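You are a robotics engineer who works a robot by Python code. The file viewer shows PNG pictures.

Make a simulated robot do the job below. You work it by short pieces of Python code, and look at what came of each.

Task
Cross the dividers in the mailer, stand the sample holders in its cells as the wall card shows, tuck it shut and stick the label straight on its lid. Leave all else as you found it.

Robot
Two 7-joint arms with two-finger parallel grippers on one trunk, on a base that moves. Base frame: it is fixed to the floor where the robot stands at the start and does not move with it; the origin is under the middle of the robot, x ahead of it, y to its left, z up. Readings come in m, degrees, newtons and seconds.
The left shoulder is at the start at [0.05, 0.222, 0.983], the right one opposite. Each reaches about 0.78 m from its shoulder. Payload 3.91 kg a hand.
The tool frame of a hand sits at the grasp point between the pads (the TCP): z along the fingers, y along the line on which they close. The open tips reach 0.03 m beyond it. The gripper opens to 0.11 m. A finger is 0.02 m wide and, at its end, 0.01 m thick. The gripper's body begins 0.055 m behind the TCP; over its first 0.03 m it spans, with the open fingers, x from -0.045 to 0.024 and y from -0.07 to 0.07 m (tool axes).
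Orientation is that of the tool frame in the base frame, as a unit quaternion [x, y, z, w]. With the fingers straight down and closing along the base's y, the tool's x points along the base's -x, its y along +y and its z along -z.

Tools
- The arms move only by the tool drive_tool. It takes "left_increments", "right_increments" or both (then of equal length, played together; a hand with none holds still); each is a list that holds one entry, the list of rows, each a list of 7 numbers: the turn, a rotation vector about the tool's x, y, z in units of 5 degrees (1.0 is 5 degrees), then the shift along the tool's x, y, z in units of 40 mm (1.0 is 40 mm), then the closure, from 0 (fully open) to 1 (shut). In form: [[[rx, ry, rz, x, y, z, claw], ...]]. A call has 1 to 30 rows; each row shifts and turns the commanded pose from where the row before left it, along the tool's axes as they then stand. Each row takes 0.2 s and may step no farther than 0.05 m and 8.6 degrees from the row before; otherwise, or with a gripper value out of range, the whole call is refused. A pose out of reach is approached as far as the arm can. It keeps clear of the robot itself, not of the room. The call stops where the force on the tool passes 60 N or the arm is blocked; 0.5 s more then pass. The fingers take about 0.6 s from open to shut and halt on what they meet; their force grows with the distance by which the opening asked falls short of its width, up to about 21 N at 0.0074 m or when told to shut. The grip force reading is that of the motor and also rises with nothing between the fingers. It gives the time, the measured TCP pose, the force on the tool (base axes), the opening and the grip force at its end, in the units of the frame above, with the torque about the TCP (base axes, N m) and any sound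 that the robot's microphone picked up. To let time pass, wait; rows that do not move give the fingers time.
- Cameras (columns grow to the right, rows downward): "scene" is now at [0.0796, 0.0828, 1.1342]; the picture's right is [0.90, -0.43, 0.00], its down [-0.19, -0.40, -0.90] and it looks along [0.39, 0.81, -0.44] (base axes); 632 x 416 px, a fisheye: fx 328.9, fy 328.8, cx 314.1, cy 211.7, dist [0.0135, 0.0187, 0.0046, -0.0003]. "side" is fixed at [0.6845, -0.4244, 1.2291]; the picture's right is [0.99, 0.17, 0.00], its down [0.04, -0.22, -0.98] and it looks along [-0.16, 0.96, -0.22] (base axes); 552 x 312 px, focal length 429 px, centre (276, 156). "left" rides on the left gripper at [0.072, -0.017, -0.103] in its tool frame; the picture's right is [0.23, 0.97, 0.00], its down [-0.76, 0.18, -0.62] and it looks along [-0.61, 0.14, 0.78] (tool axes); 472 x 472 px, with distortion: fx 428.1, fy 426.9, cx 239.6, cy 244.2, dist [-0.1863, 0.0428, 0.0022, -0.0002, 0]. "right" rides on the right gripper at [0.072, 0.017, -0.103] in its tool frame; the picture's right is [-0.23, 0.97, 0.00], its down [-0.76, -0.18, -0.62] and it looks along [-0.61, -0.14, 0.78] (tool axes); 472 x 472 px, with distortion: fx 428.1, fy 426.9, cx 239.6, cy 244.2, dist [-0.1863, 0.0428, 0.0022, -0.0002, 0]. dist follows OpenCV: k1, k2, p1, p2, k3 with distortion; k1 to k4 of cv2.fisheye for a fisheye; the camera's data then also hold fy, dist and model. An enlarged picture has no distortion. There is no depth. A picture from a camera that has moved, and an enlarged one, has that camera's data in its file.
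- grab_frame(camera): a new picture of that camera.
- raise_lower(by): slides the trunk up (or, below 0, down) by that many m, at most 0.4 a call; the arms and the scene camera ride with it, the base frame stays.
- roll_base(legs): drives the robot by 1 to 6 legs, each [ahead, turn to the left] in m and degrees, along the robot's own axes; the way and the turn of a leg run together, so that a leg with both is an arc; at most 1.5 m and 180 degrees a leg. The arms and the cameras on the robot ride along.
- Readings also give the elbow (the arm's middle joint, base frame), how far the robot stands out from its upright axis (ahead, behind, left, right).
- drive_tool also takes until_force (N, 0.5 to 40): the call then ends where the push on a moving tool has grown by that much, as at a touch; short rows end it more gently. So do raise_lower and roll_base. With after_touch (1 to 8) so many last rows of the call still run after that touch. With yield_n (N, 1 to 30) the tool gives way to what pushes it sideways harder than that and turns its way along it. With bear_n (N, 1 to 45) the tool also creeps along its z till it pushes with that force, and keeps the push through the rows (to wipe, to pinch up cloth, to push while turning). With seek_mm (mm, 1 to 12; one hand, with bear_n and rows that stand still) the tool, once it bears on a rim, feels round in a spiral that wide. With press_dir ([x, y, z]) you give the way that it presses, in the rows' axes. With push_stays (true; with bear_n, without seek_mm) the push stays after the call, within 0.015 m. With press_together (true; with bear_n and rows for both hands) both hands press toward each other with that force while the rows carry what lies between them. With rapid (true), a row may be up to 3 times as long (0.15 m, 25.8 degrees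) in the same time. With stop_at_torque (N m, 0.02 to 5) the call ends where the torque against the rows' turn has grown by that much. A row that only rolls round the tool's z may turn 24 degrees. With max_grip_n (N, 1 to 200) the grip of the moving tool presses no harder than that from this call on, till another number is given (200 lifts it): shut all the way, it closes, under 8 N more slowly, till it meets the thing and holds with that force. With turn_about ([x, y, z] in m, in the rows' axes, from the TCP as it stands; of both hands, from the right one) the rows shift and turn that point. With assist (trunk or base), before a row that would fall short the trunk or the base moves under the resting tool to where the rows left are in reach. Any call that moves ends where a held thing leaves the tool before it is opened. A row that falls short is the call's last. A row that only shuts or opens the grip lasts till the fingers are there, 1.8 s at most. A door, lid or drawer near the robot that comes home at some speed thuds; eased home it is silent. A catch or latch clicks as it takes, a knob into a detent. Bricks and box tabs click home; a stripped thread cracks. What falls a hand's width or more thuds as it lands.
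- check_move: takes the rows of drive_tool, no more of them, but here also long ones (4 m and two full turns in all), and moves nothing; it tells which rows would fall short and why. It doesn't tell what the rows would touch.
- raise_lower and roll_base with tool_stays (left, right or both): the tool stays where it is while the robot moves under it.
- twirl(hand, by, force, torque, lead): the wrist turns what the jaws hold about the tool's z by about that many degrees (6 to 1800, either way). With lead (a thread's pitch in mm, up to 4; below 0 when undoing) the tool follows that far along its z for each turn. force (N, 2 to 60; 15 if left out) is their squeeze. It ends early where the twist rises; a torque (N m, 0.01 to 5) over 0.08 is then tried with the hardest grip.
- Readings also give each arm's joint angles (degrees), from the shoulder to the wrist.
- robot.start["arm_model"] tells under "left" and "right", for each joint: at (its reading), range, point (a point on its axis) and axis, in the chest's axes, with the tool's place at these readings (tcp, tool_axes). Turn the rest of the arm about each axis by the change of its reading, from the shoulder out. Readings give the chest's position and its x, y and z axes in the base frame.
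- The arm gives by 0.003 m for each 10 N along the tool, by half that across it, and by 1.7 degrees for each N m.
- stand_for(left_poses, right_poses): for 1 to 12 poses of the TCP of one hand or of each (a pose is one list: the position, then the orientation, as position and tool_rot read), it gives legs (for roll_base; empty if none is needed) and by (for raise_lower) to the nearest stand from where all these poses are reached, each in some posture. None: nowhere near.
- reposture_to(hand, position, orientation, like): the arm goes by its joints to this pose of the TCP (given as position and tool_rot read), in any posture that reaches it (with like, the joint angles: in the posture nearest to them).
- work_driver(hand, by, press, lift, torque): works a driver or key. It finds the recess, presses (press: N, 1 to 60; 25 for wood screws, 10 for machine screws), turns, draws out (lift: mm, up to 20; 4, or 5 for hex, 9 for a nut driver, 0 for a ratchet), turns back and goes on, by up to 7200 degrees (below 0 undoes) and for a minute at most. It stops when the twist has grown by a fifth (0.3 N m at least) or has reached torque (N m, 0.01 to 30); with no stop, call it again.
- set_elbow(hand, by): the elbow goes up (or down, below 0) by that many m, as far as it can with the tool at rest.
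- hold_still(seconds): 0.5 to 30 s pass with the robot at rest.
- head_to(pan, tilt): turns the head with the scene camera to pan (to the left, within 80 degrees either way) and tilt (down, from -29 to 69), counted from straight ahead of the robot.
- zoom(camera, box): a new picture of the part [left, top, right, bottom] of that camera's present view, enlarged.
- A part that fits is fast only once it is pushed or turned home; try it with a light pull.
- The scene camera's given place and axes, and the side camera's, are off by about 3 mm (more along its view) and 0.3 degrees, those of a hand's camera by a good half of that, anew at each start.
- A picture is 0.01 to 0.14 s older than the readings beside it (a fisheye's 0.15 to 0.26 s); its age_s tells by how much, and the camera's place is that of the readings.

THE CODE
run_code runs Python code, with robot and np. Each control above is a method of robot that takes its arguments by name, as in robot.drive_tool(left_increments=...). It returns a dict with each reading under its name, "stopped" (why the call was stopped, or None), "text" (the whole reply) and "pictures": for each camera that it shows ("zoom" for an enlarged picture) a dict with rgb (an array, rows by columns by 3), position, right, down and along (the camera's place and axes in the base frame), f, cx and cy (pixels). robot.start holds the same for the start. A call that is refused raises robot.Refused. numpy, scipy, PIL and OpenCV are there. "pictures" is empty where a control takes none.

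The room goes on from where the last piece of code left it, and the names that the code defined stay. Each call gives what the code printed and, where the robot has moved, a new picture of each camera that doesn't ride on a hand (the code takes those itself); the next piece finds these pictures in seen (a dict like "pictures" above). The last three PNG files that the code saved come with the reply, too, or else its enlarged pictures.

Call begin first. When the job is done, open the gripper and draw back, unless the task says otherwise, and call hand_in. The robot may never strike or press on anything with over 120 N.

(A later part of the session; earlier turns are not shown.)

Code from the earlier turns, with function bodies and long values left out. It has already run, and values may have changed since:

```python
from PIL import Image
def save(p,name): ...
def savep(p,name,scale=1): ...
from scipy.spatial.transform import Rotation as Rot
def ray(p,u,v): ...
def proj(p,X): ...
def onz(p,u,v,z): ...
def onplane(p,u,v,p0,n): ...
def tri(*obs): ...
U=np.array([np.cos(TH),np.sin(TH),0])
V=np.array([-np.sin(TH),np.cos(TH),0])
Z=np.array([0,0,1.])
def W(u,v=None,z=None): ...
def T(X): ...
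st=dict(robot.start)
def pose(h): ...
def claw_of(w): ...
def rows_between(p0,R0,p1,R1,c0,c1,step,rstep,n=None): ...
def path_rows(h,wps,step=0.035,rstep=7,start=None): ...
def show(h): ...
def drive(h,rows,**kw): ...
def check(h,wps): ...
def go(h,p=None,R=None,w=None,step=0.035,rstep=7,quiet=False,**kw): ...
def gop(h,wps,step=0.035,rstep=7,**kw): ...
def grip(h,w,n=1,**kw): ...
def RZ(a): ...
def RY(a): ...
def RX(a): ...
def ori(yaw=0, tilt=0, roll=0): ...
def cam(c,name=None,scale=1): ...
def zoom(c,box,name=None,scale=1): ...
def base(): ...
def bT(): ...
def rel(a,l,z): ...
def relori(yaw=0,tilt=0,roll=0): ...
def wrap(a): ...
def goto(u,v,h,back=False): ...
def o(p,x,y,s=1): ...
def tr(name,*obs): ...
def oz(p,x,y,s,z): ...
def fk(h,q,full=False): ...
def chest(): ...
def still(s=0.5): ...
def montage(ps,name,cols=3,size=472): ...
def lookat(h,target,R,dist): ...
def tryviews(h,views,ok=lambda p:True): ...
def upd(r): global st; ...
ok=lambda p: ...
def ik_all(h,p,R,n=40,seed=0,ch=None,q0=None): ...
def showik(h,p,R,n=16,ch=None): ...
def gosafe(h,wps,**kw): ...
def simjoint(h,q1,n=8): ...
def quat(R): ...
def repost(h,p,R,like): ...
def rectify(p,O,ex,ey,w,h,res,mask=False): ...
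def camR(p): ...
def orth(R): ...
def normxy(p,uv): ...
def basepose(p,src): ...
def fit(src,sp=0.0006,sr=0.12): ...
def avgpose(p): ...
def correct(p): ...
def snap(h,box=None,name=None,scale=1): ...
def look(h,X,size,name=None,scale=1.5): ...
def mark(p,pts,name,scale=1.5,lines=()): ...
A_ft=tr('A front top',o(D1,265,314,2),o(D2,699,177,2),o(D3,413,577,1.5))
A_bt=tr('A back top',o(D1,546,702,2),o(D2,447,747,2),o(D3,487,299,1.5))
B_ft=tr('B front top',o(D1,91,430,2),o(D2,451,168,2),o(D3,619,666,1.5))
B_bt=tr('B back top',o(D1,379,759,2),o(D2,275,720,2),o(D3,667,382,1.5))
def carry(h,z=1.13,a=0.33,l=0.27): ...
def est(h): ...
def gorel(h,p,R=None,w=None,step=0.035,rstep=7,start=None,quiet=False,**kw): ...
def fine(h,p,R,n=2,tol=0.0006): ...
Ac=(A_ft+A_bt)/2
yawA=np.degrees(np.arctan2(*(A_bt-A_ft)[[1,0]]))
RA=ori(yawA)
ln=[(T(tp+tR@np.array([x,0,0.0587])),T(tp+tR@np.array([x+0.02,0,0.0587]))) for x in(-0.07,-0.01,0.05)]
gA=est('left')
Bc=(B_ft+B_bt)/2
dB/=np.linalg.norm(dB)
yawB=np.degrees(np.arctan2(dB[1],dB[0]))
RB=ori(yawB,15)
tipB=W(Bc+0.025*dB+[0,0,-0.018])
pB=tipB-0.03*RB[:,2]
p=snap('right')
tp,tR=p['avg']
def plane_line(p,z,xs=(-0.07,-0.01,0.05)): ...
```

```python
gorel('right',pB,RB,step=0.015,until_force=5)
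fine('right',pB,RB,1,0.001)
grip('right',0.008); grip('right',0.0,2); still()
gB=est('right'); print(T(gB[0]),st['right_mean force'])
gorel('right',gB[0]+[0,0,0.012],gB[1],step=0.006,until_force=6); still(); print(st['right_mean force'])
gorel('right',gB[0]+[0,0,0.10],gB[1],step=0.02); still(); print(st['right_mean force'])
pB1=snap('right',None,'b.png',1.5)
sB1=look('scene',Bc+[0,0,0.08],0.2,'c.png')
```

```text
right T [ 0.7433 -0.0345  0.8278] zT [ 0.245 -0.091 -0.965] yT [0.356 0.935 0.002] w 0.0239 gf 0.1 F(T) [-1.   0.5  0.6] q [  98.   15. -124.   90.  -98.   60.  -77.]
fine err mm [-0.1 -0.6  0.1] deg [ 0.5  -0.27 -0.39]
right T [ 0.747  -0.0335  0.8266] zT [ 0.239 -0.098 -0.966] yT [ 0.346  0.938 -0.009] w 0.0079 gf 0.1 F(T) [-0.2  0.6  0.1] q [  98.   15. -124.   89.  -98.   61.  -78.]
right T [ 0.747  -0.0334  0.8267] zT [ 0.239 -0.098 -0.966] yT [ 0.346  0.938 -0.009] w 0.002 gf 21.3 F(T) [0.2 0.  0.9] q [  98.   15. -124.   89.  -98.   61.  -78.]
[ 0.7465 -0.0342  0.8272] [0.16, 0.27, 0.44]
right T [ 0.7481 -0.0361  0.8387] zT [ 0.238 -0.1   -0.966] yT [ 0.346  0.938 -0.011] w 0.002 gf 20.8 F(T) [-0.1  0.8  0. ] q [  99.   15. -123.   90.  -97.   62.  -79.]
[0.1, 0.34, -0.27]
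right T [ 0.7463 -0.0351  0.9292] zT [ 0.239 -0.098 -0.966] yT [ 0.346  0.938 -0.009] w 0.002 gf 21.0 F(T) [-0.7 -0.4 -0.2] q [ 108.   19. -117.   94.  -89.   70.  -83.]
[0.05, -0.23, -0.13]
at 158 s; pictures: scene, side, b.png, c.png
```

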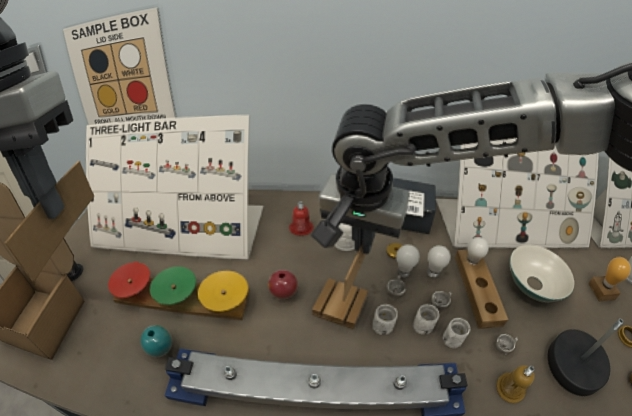

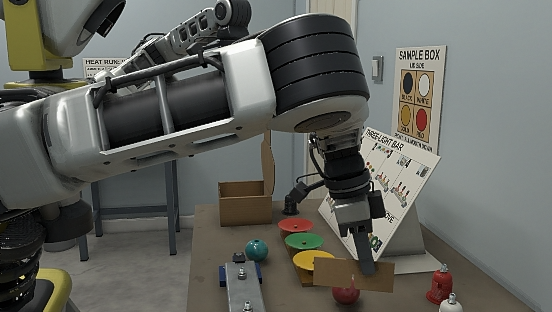

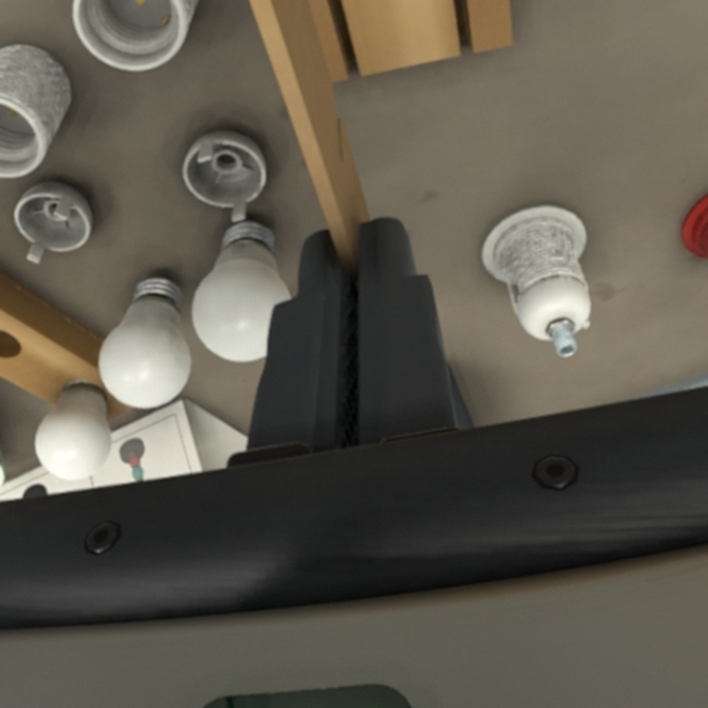

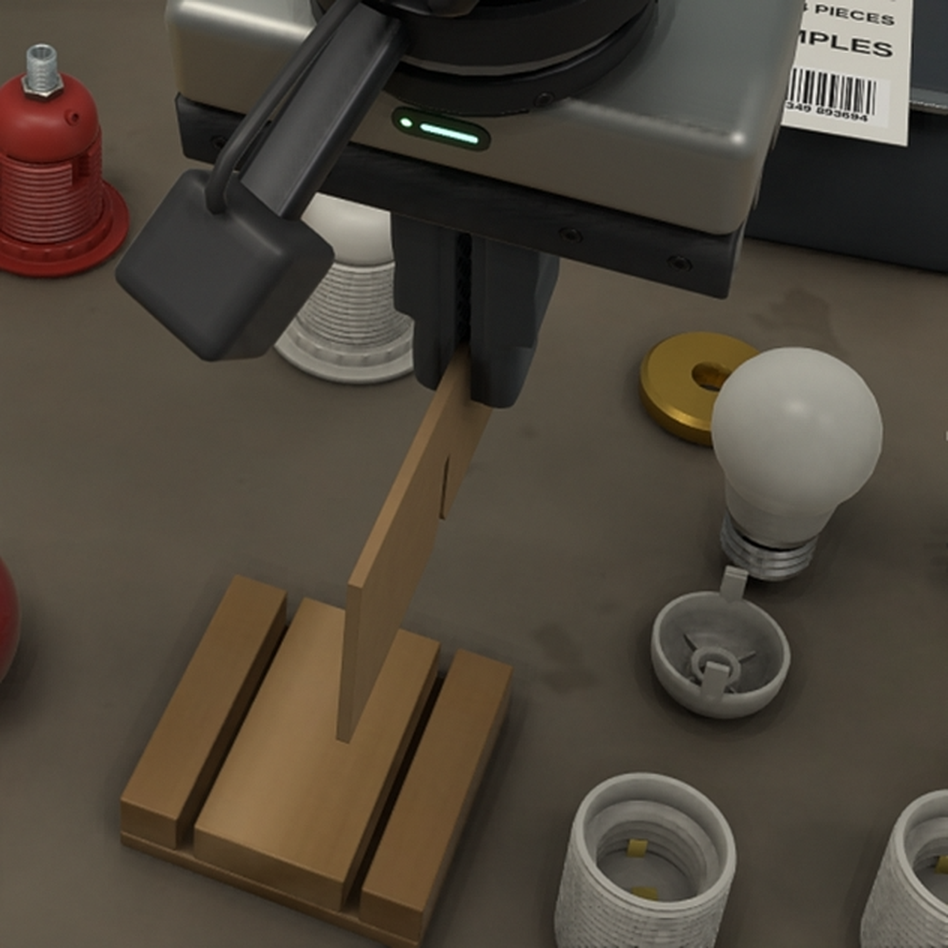

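```python
gosafe('right',[(W(0.70,-0.08,1.05),ori(-15,10)),(rel(0.33,-0.27,1.13),relori())])
upd(robot.roll_base(legs=[[-0.15,0]])); base()
goto(0.08,0.61,0)
upd(robot.head_to(pan=0,tilt=45))
```

```text
right T [ 0.6024 -0.2383  1.1292] zT [ 0.001  0.008 -1.   ] yT [-0.065  0.998  0.008] w 0.002 gf 21.0 F(T) [ 0.  0. -1.] q [ 136.   65. -105.  116.  -60.  105. -127.]
base T [0.1018 0.005 ] hd 3.3999999999999986 chest z 1.1311 out [0.381, 0.293, 0.545, 0.55]
legs [[0.0, 88.662], [0.605, 0.0], [0.0, -92.062]] took 11.0
base T [0.0727 0.6079] hd 2.5 chest z 1.1327 out [0.381, 0.293, 0.545, 0.55]
at 174 s; pictures: scene, side
```

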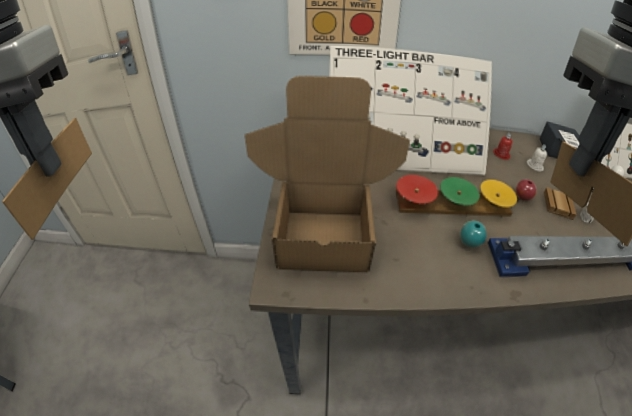

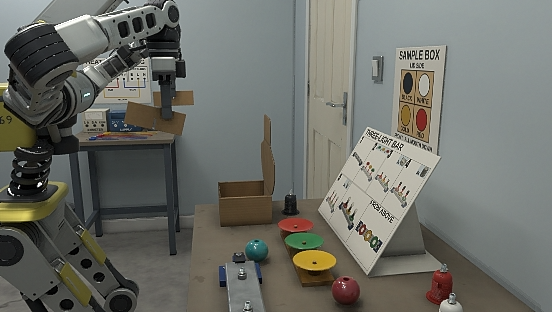

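```python
upd(robot.roll_base(legs=[[0.09,0]])); base()
gosafe('right',[(W(0.55,0.40,1.05),ori(30,15)),(W(0.55,0.50,0.98),ori(90,15))])
still(); 
pe,Re=est('right')
sB2=look('scene',T(pe)+[0,0.03,-0.04],0.17,'a.png'); eB2=(pe,Re)
gosafe('right',[(W(0.55,0.40,1.05),ori(30,15)),(W(0.50,0.30,1.10),ori(0,15))])
gosafe('left',[(W(0.52,0.75,1.05),ori(-45)),(W(0.56,0.61,0.96),ori(-90))]); still()
pe,Re=est('left')
sA2=look('scene',T(pe)+[0,0.0,-0.04],0.17,'b.png'); eA2=(pe,Re)
```

```text
base T [0.1623 0.6123] hd 2.8000000000000007 chest z 1.1323 out [0.381, 0.293, 0.545, 0.55]
NOT MOVED: right hand would fall short: row 9, 10, 11, 12 (row 9: joint 7 at its end (1 is at the shoulder); short by 0.009 m and 6.0 degrees; another posture of the arm reaches the last pose; with assist the robot looks for a place from which the rows are in reach)
right T [0.5001 0.2988 1.0999] zT [ 0.258  0.001 -0.966] yT [-0.001  1.     0.001] w 0.002 gf 21.0 F(T) [ 0.1 -0.1  0.5] q [ 132.   84.  -98.  129.  -76.  103. -131.]
left T [0.5613 0.6107 0.9567] zT [-0.002  0.003 -1.   ] yT [ 1.     0.002 -0.002] w 0.0022 gf 21.0 F(T) [ 0.3 -0.6 -0.2] q [ 101.   11. -100.   96.  100.  -82.   -9.]
at 182 s; pictures: scene, side, a.png, b.png
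```

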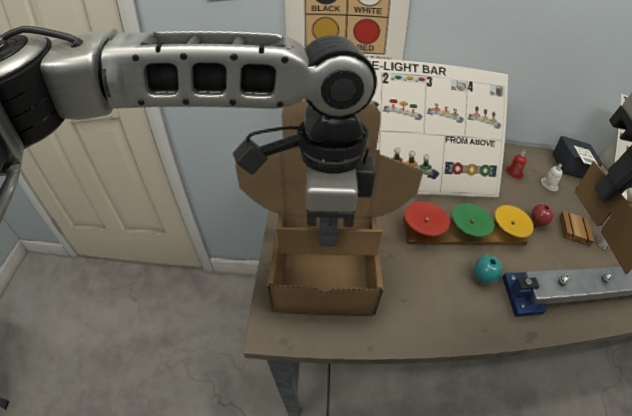

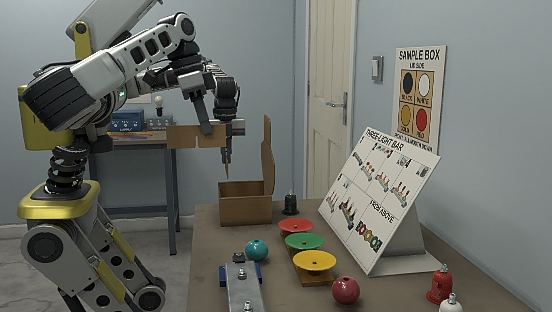

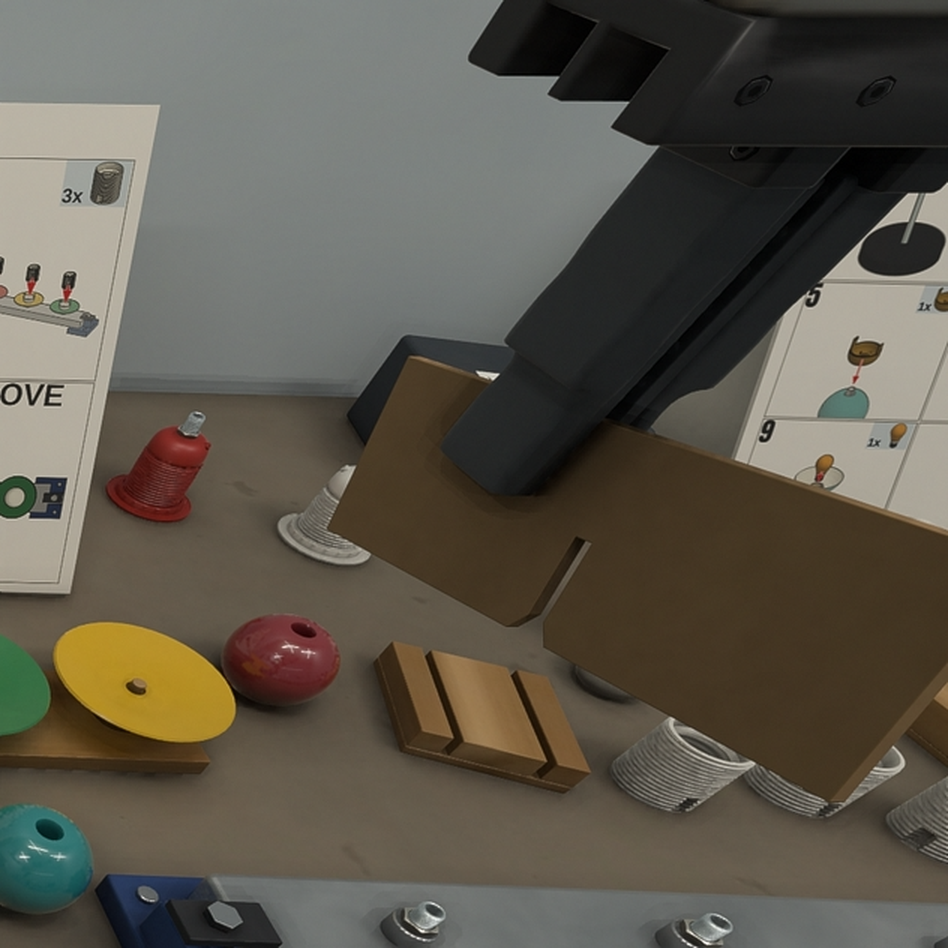

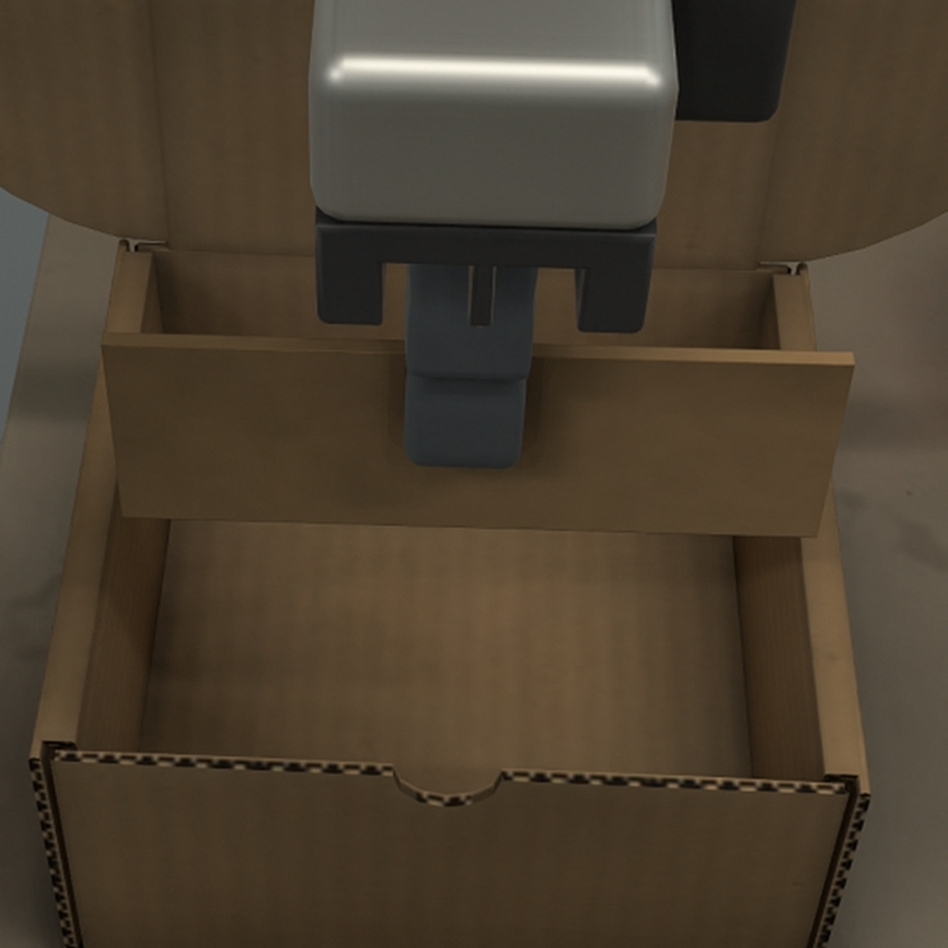

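```python
def inhand(pic,e,x,y,s,yoff):
    p,R=e; X=onplane(*o(pic,x,y,s),p+R[:,1]*yoff,R[:,1]); return R.T@(X-p)
for n,xy in dict(tl=(104,346),tr=(853,365),bl=(123,517),br=(818,537)).items(): print('A',n,inhand(sA2,eA2,*xy,1.5,-0.0015)*1000)
for n,xy in dict(backtop=(412,360),backbot=(330,528),frontbot=(828,803),slot_top_b=(575,537),slot_top_f=(591,542),mouth_b=(508,626),mouth_f=(544,647),ch_b=(526,616),ch_f=(543,623)).items(): print('B',n,inhand(sB2,eB2,*xy,1.5,0.0015)*1000)
print('B expected bottom centre',gB[1].T@(W(Bc-[0,0,0.05])-gB[0])*1000)
for n,xy in dict(FRo=(870,794),FLo=(30,757),FRi=(825,775),FLi=(76,742),BLi=(152,252),BRi=(775,275)).items(): print(n,oz(sA2,*xy,1.5,0.844))
sd=look('side',(0.58,0.6,0.93),0.45,'a.png',2)
```

```text
A tl [63.9376 -1.5    12.5822]
A tr [-69.1865  -1.5     11.3975]
A bl [63.9329 -1.5    61.9393]
A br [-70.0852  -1.5     61.0214]
B backtop [-40.3369   1.5     24.164 ]
B backbot [-28.3617   1.5     71.2879]
B frontbot [92.5804  1.5    40.1619]
B slot_top_b [23.3852  1.5    32.3195]
B slot_top_f [26.7366  1.5    31.029 ]
B mouth_b [27.1465  1.5    56.9391]
B mouth_f [36.4939  1.5    54.769 ]
B ch_b [28.4379  1.5    52.384 ]
B ch_f [32.3523  1.5    50.9412]
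B expected bottom centre [32.1578 -0.0193 54.5487]
FRo [0.5352 0.5259 0.844 ]
FLo [0.5364 0.6951 0.844 ]
FRi [0.5392 0.5344 0.844 ]
FLi [0.5403 0.6863 0.844 ]
BLi [0.6801 0.6859 0.844 ]
BRi [0.6789 0.5331 0.844 ]
at 182 s; pictures: a.png
```

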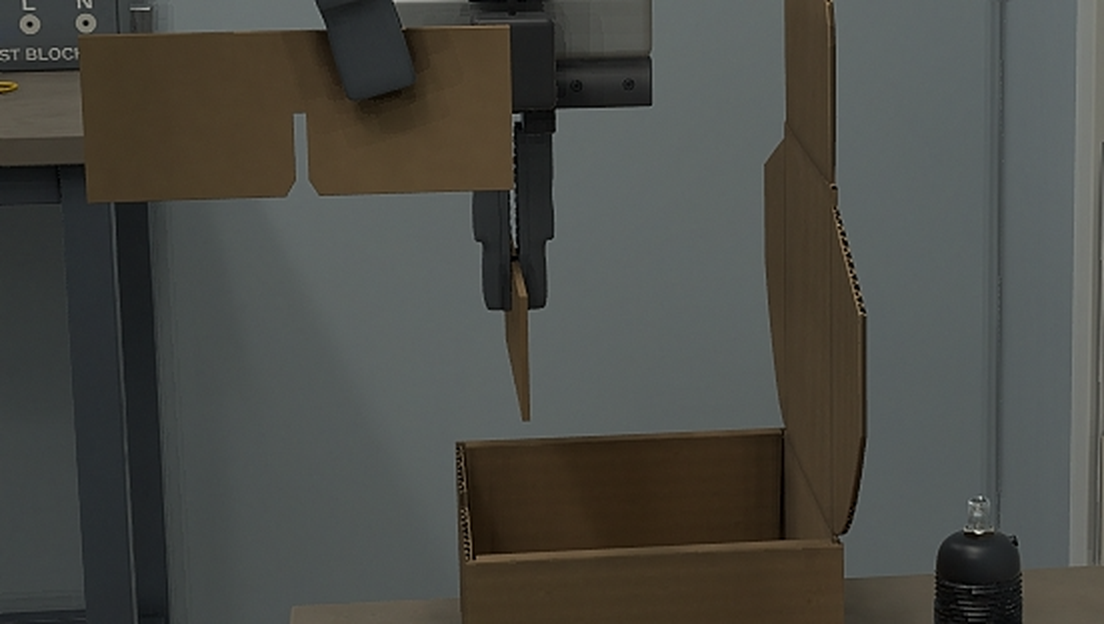

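```python
RAb=ori(-90)@RY(0.45)
print(T(RAb@np.array([0.133,0,0.0012])))
CX=np.array([0.6105,0.6103])
pAb=lambda z: W(CX[0],CX[1]+0.002,z)
gorel('left',pAb(0.93),RAb); fine('left',pAb(0.93),RAb,1,0.001)
gorel('left',pAb(0.832),RAb,step=0.015,until_force=3)
fine('left',pAb(0.830),RAb,1,0.0008)
s1=look('scene',(0.61,0.61,0.81),0.2,'a.png')
h1=snap('left',None,'b.png',1.5)
look('side',(0.61,0.6,0.90),0.35,'c.png',1.5)
```

```text
[-0.      0.133  -0.0002]
left T [0.6114 0.6103 0.9308] zT [ 0.003  0.007 -1.   ] yT [ 1.    -0.006  0.003] w 0.0022 gf 21.2 F(T) [-0.  -0.3 -0.3] q [  97.    8. -102.   83.   99.  -80.  -19.]
fine err mm [-0.7  0.1 -0.3] deg [0.04 0.14 0.33]
left T [0.6094 0.6143 0.8325] zT [ 0.003  0.007 -1.   ] yT [1.    0.004 0.003] w 0.0022 gf 21.3 F(T) [ 0.4 -1.5  0.3] q [  87.    6. -108.   80.   90.  -72.  -18.]
fine err mm [0.1 0.2 0.3] deg [ 0.01 -0.42 -0.25]
at 191 s; pictures: scene, side, a.png, b.png, c.png
```

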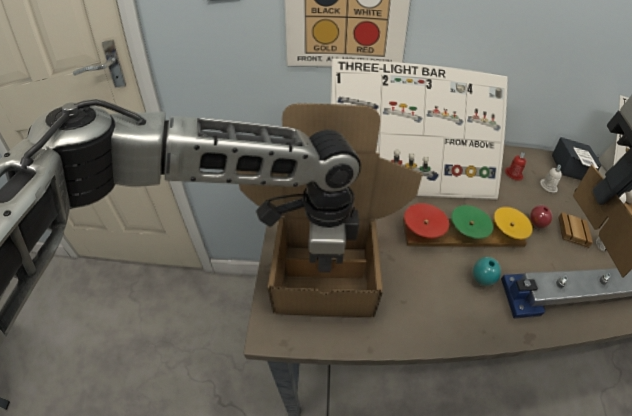

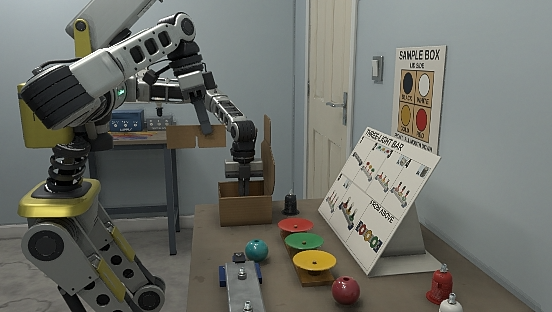

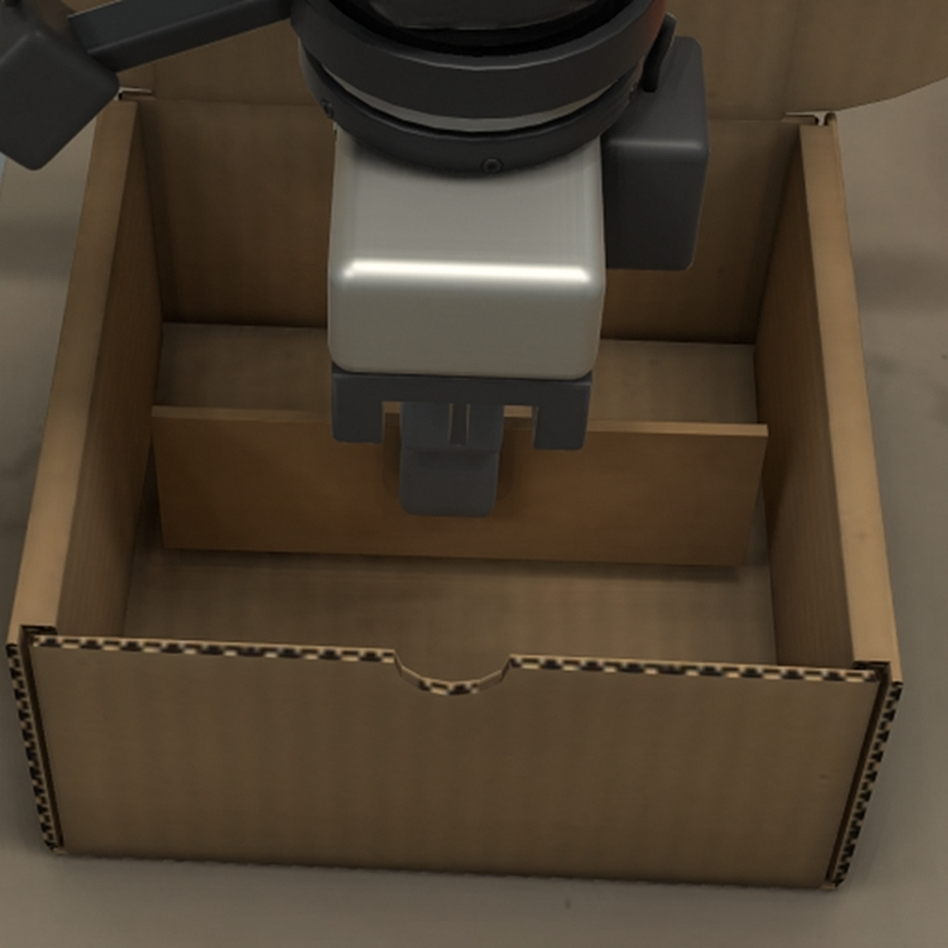

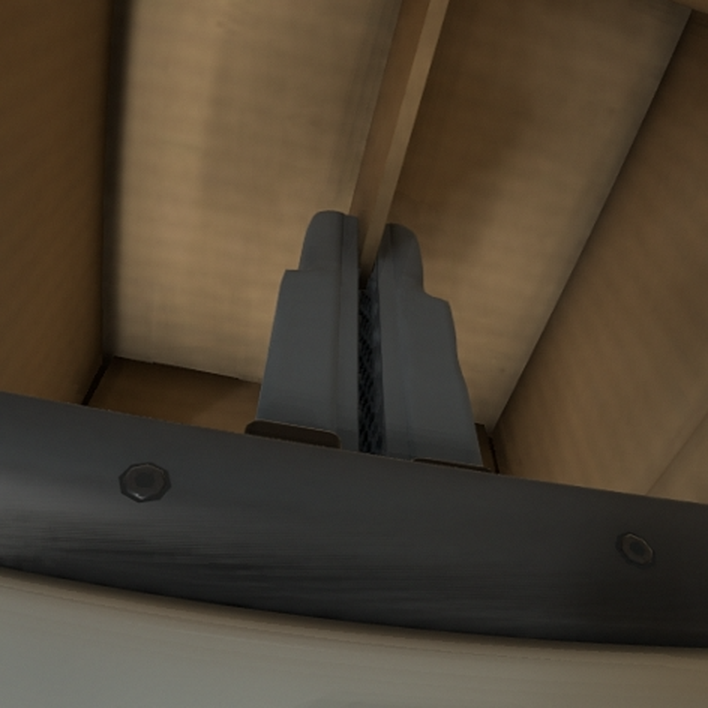

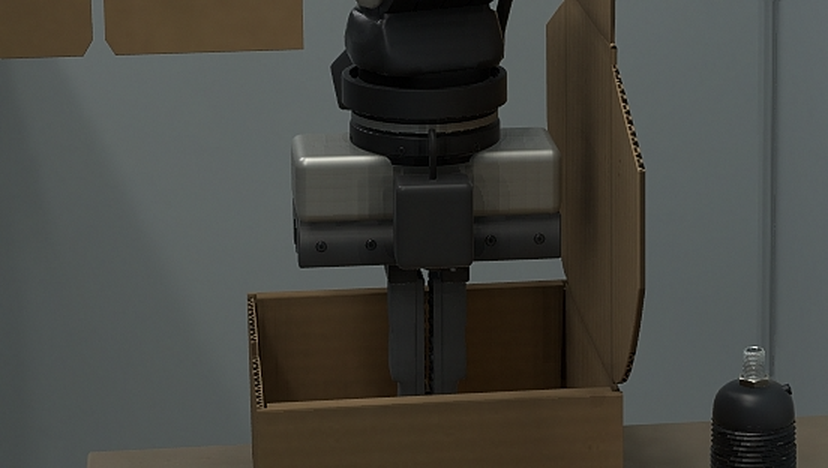

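```python
def onu(p,x,y,s,u): return T(onplane(*o(p,x,y,s),W(u,0,0),U))
def onv(p,x,y,s,v): return T(onplane(*o(p,x,y,s),W(0,v,0),V))
for xy in[(152,418),(767,436),(166,547),(744,566)]: print(onu(s1,*xy,1.5,0.609))
print(oz(s1,56,627,1.5,0.844),oz(s1,853,660,1.5,0.844))
def mv(h,d,step=0.002,w=None,quiet=False,**kw):
    p,R=pose(h); return go(h,p+W(d),R,w,step=step,quiet=quiet,**kw)
mv('left',(0,0,-0.010),step=0.001,until_force=1.5); still(1.0)
print(T(est('left')[0]),T(st['left_mean force']),T(st['left_torque']))
s1=look('scene',(0.61,0.61,0.80),0.16,'a.png')
```

```text
[0.609  0.6765 0.8187]
[0.609  0.5432 0.82  ]
[0.609  0.6762 0.7692]
[0.609  0.5428 0.7701]
[0.5403 0.6863 0.844 ] [0.5397 0.5346 0.844 ]
STOPPED: stopped in row 10 (left hand): the force on the tool changed by as much as was asked; the commanded pose now lies on the row's line, as far along as the tool got
  >> stopped in row 10 (left hand): the force on the tool changed by as much as was asked; the commanded pose now lies on the row's line, as far along as the tool got
left T [0.6122 0.6112 0.8237] zT [-0.007  0.007 -1.   ] yT [ 1.     0.004 -0.007] w 0.0022 gf 21.4 F(T) [ 0.4  0.2 -0.5] q [  85.    5. -108.   77.   90.  -72.  -20.]
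[0.6114 0.611  0.8232] [0.0763 0.0372 0.43  ] [ 0.0316 -0.0003 -0.03  ]
at 195 s; pictures: scene, side, a.png
```

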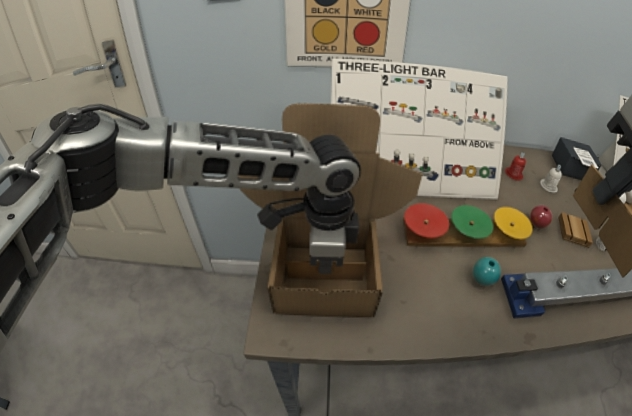

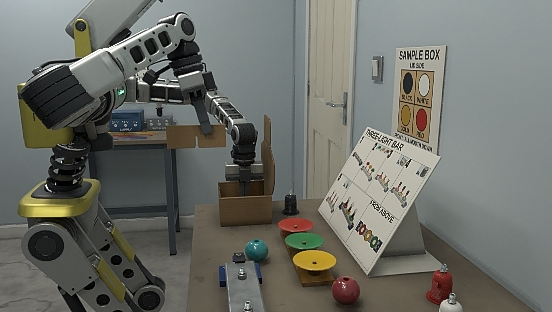

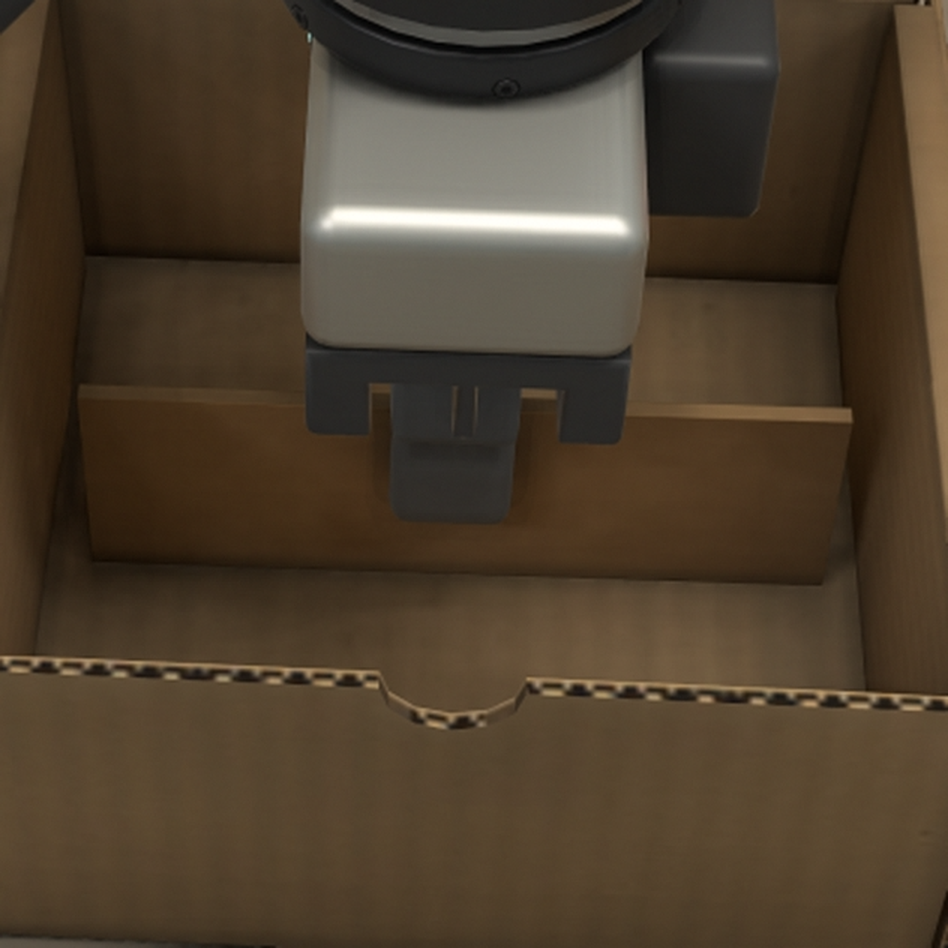

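```python
grip('left',0.0055,3); still(1)
a=snap('left',[150,60,350,260])
grip('left',0.012,3); still(3)
b=snap('left',[150,60,350,260])
montage([a,b],'a.png',2,600)
s2=look('scene',(0.61,0.61,0.80),0.16,'b.png')
```

```text
left T [0.6123 0.6113 0.8237] zT [-0.007  0.007 -1.   ] yT [ 1.     0.004 -0.007] w 0.0046 gf 0.1 F(T) [ 0.4 -0.3 -0.5] q [  85.    5. -108.   77.   90.  -72.  -20.]
left T [0.6123 0.6113 0.8237] zT [-0.007  0.007 -1.   ] yT [ 1.     0.004 -0.007] w 0.0116 gf 0.2 F(T) [ 0.5 -0.1  0.5] q [  85.    5. -108.   77.   90.  -72.  -20.]
at 201 s; pictures: scene, side, a.png, b.png
```

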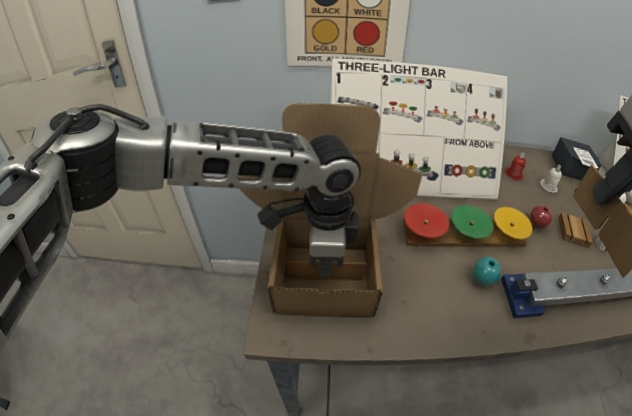

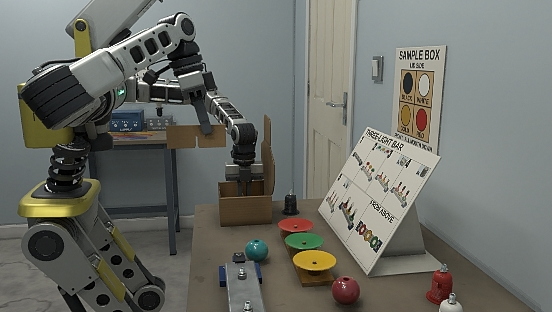

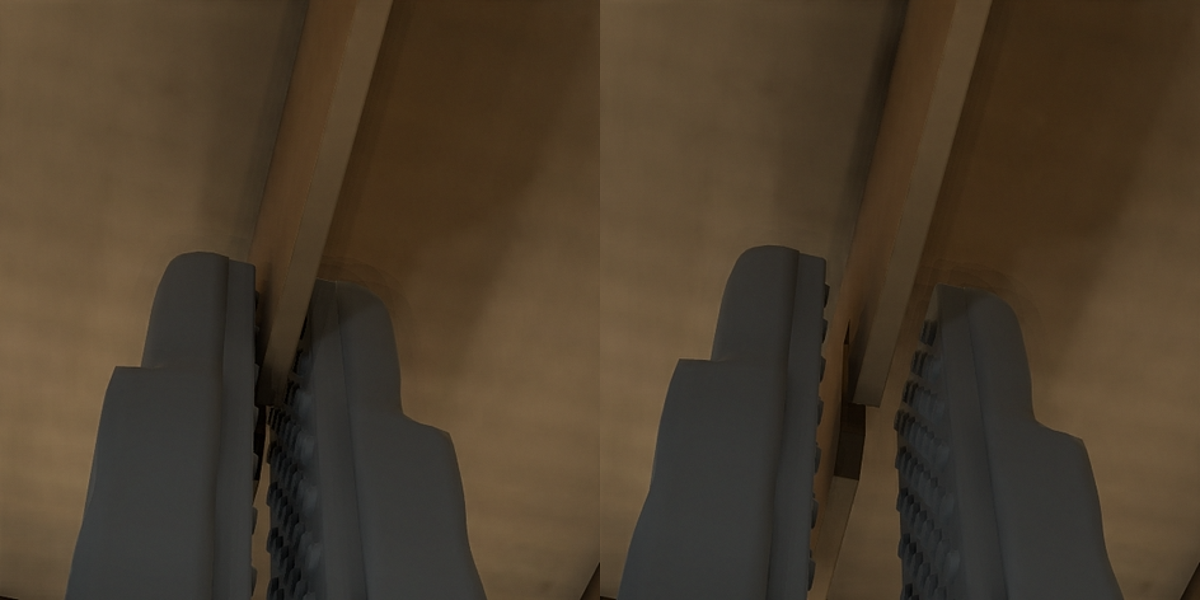

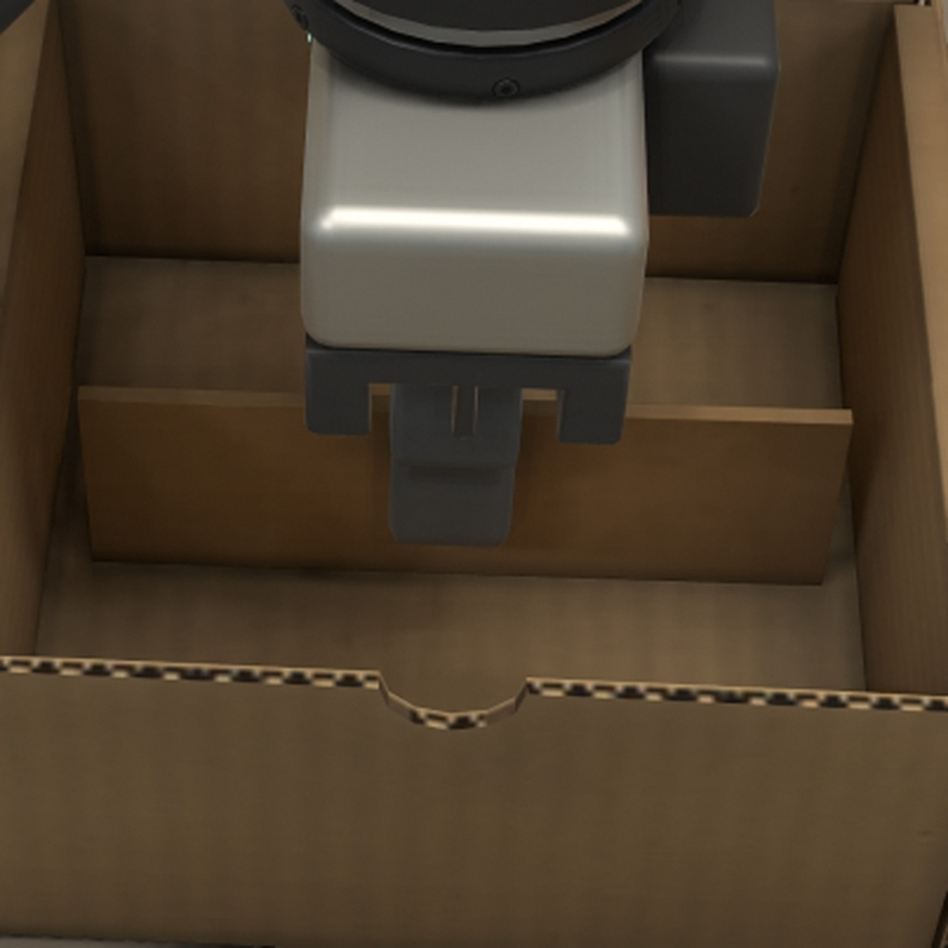

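```python
grip('left',0.034,3)
mv('left',(0,0,0.035),step=0.005); still()
hA=look('left',(0.611,0.61,0.805),0.09,'a.png',1.5)
mv('left',(-0.01,0,0.08),step=0.02)
gosafe('left',[(W(0.55,0.70,1.0),ori(-70)),(W(0.48,0.85,1.05),ori(-20))]); still()
sA=look('scene',(0.61,0.61,0.80),0.16,'b.png')
```

```text
left T [0.6123 0.6113 0.8237] zT [-0.007  0.007 -1.   ] yT [ 1.     0.004 -0.007] w 0.0336 gf 0.0 F(T) [-0.4 -0.4 -0.7] q [  85.    5. -108.   77.   90.  -72.  -20.]
left T [0.6116 0.6124 0.8581] zT [-0.006  0.008 -1.   ] yT [ 1.     0.002 -0.006] w 0.0336 gf 0.0 F(T) [-0.  -0.4  0.2] q [  89.    6. -106.   80.   92.  -75.  -19.]
left T [0.6031 0.6125 0.9393] zT [-0.009  0.006 -1.   ] yT [ 1.     0.005 -0.009] w 0.0336 gf 0.1 F(T) [-0.5  0.3 -1.1] q [  98.    9. -100.   85.   99.  -82.  -18.]
left T [0.4792 0.8502 1.0505] zT [ 0.006 -0.002 -1.   ] yT [0.346 0.938 0.   ] w 0.0336 gf 0.0 F(T) [0.  0.3 0. ] q [119.  62. -98. 128. 111. -95.  43.]
at 208 s; pictures: scene, side, a.png, b.png
```

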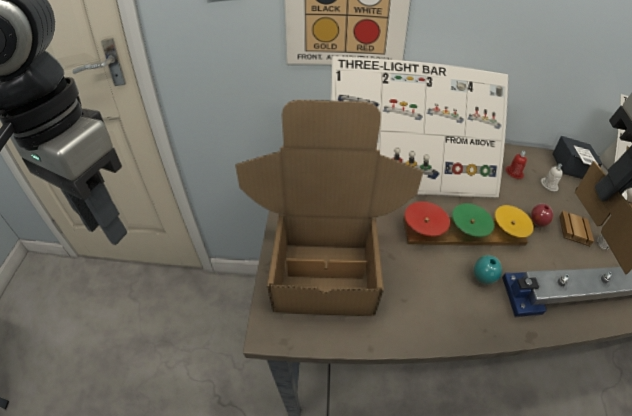

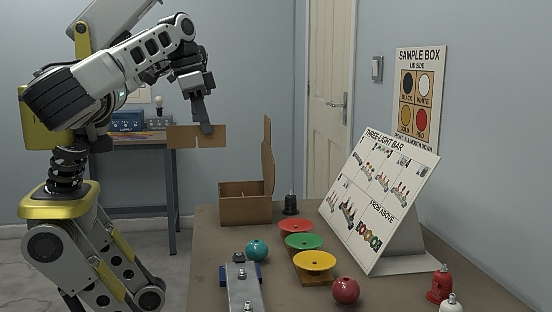

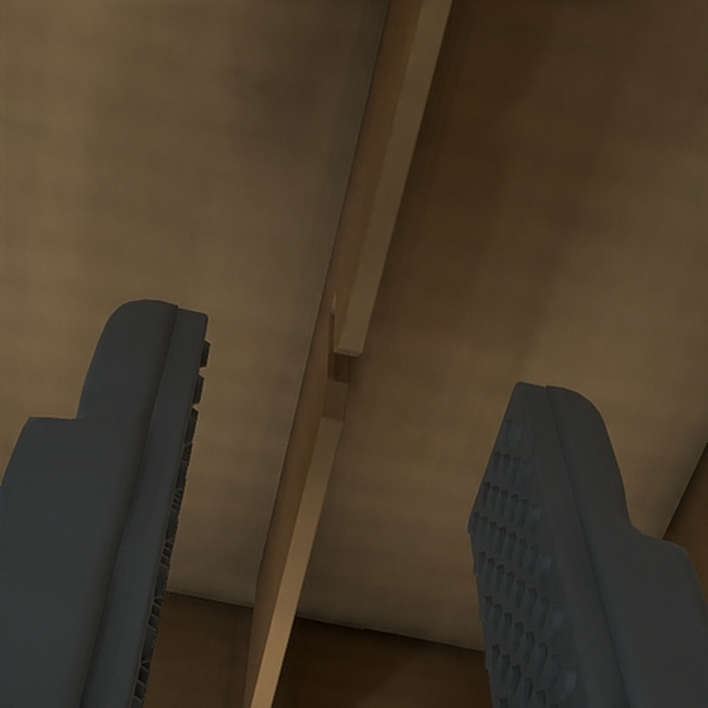

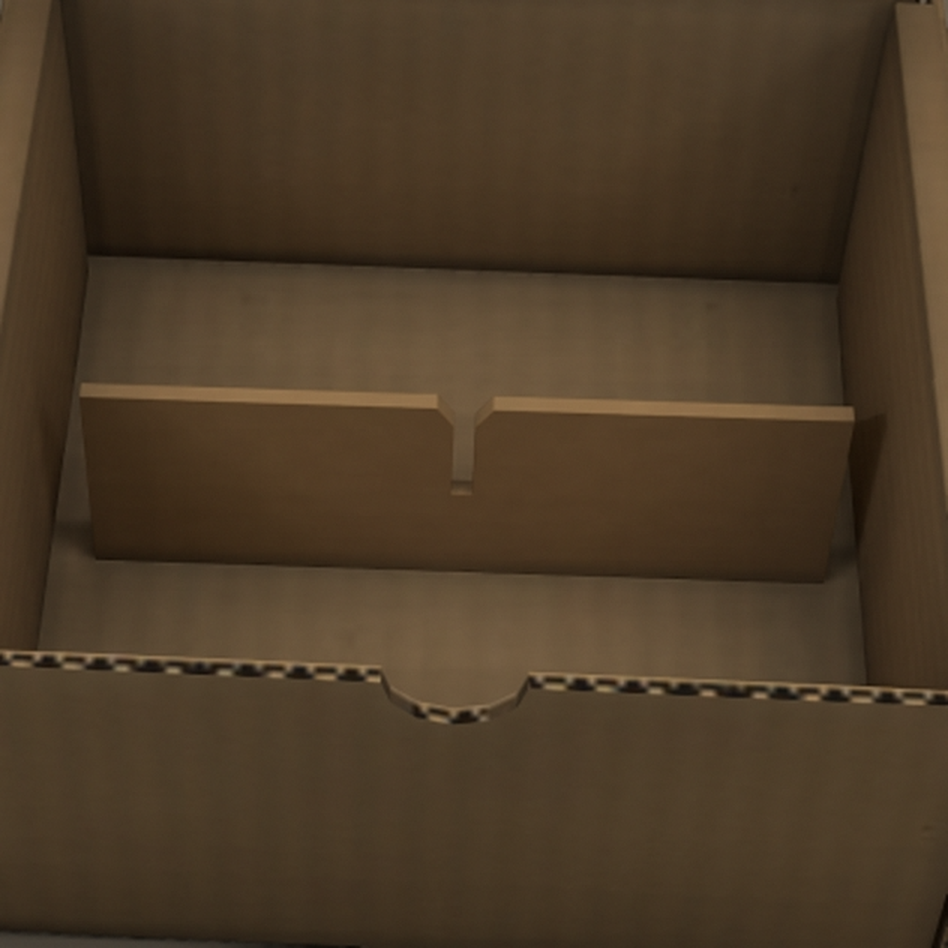

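```python
m1=tr('mouth L',o(sA,436,401,1.5),o(hA,349,351,1.5)); m2=tr('mouth R',o(sA,495,403,1.5),o(hA,333,418,1.5))
print((m1+m2)/2, oz(sA,81,390,1.5,0.8135),oz(sA,853,414,1.5,0.8135))
SL=np.array([0.6112,0.6095])
bh=np.array([0.032,0,0.055])
RBb=ori(0,14.7)
pBb=lambda z,du=0,dv=0: W(SL[0]+du,SL[1]+dv,z)-RBb@bh
gosafe('right',[(W(0.53,0.50,1.02),RBb),(pBb(0.89,-0.02),RBb)])
gorel('right',pBb(0.87),RBb)
gorel('right',pBb(0.826),RBb,step=0.012,until_force=3)
fine('right',pBb(0.822),RBb,1)
gosafe('left',[(W(0.52,0.85,1.0),ori(-60,10),claw_of(0.06)),(W(0.59,0.79,0.96),ori(-90,30))]); still()
XC=(0.611,0.61,0.818)
def three():
    global v1,v2,v3
    v1=look('left',XC,0.06); v2=look('scene',XC,0.07); v3=look('right',XC,0.06)
    montage([v1,v2,v3],'a.png',3,560)
three()
```

```text
mouth L [0.6111 0.6143 0.8119] err mm [0. 0.]
mouth R [0.6114 0.6042 0.8112] err mm [0.2 0.2]
[0.6112 0.6093 0.8115] [0.6096 0.6756 0.8135] [0.6102 0.5427 0.8135]
right T [0.6079 0.608  0.952 ] zT [ 0.255 -0.003 -0.967] yT [ 0.002  1.    -0.002] w 0.002 gf 21.1 F(T) [-1.   0.9 -0.9] q [ 106.   18. -107.  102.  -93.   74.  -92.]
right T [0.6288 0.6089 0.9312] zT [ 0.255 -0.003 -0.967] yT [ 0.002  1.    -0.002] w 0.002 gf 20.6 F(T) [ 0.3 -1.3 -0.8] q [ 103.   17. -108.   98.  -95.   72.  -96.]
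right T [0.6282 0.6092 0.8877] zT [ 0.255 -0.003 -0.967] yT [ 0.002  1.    -0.002] w 0.002 gf 20.7 F(T) [ 0.4 -0.4 -0.4] q [  98.   16. -111.   96. -100.   69.  -93.]
fine err mm [-1.7 -0.   0.2] deg [-0.39  0.01 -0.02]
left T [0.5899 0.7875 0.9589] zT [ 0.004 -0.497 -0.868] yT [1.    0.006 0.002] w 0.06 gf 0.1 F(T) [-0.7 -0.6  0.9] q [ 93.  56. -96. 106. 112. -65. -48.]
at 219 s; pictures: scene, side, a.png
```

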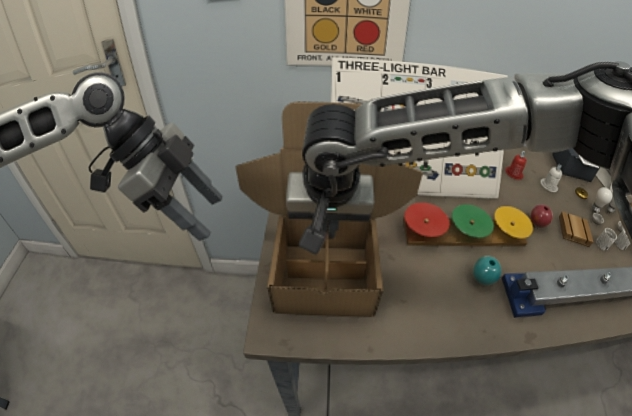

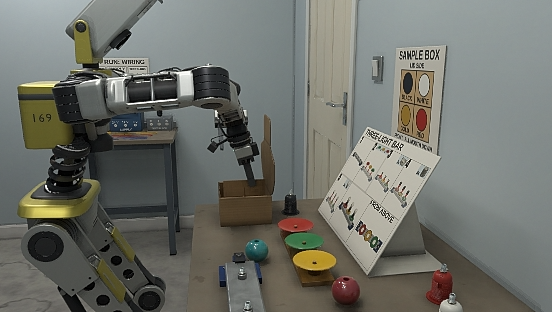

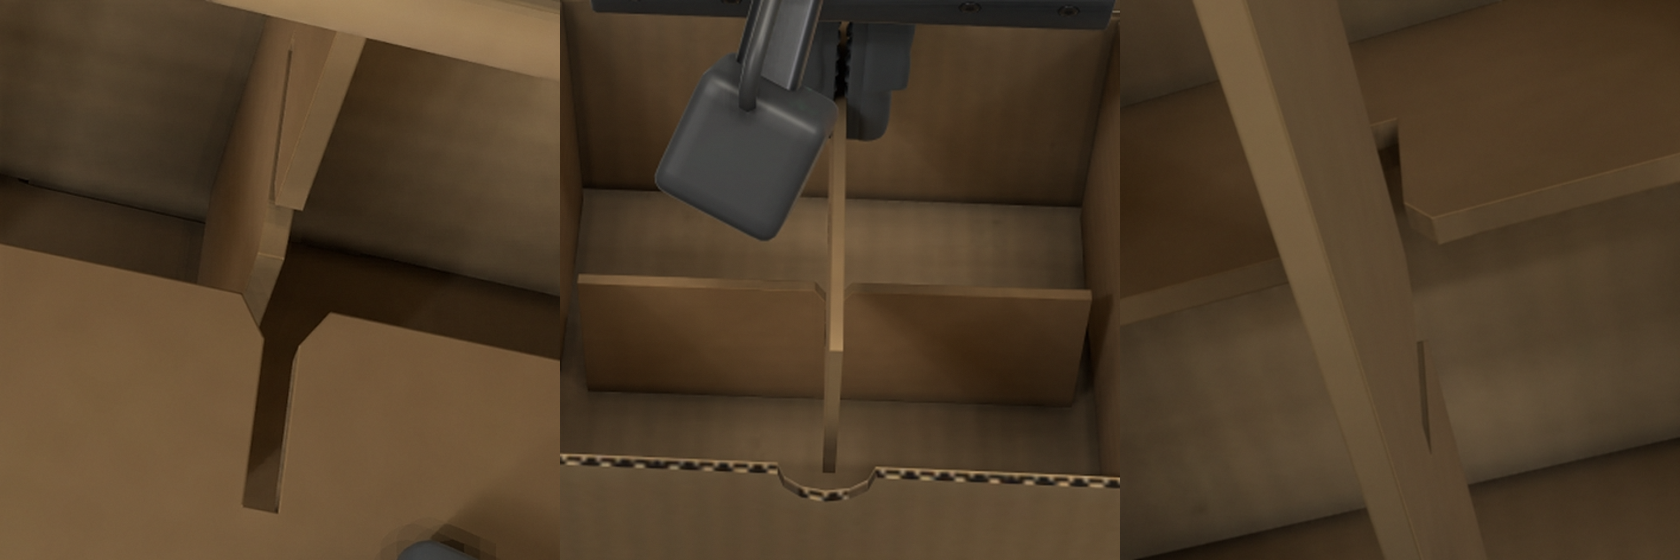

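```python
s=560/472
b1=onv(v1,243,293,s,0.611); b2=onv(v1,330,313,s,0.611); print('B mouth',b1,b2,(b1+b2)/2)
print('A near',onv(v1,290,208,s,0.6143),'A far',onv(v1,270,256,s,0.6043))
s=560/632
print('A mouth',onu(v2,815-560,286,s,0.6112),onu(v2,851-560,287,s,0.6112))
print('B front top',onu(v2,836-560,350,s,0.550),'bot',onu(v2,829-560,472,s,0.550),'back', onu(v2,839-560,140,s,0.615))
pe,Re=est('right'); print(T(pe+Re@bh),T(Re[:,1]))
```

```text
B mouth [0.6082 0.611  0.823 ] [0.6179 0.611  0.8232] [0.613  0.611  0.8231]
A near [0.6116 0.6143 0.8134] A far [0.6115 0.6043 0.8132]
A mouth [0.6112 0.614  0.8115] [0.6112 0.6046 0.8117]
B front top [0.55   0.6093 0.8714] bot [0.55   0.6095 0.8214] back [0.615  0.6094 0.8659]
[0.6126 0.6099 0.8222] [-0.0004  1.      0.0071]
at 219 s; pictures: none, as the robot has not moved
```

```python
mv('right',(-0.0014,0,-0.006),step=0.002); still()
def two():
    global v1,v2
    v1=look('left',XC,0.06); v2=look('scene',XC,0.07)
    a=Image.fromarray(v1['rgb']).resize((708,708),Image.LANCZOS); b=Image.fromarray(v2['rgb'][198:434,198:434]).resize((708,708),Image.LANCZOS)
    M=Image.new('RGB',(1416,708)); M.paste(a,(0,0)); M.paste(b,(708,0)); M.save('a.png')
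    pe,Re=est('right'); print('slot mouth by arm',T(pe+Re@bh),'F',T(st['right_mean force']))
two()
```

```text
right T [0.6285 0.6094 0.8779] zT [ 0.254  0.006 -0.967] yT [-0.001  1.     0.006] w 0.002 gf 21.0 F(T) [-0.3  0.2  0.4] q [  97.   16. -112.   96. -101.   67.  -93.]
slot mouth by arm [0.612  0.61   0.8162] F [ 0.2028  0.0359 -0.15  ]
at 221 s; pictures: scene, side, a.png
```

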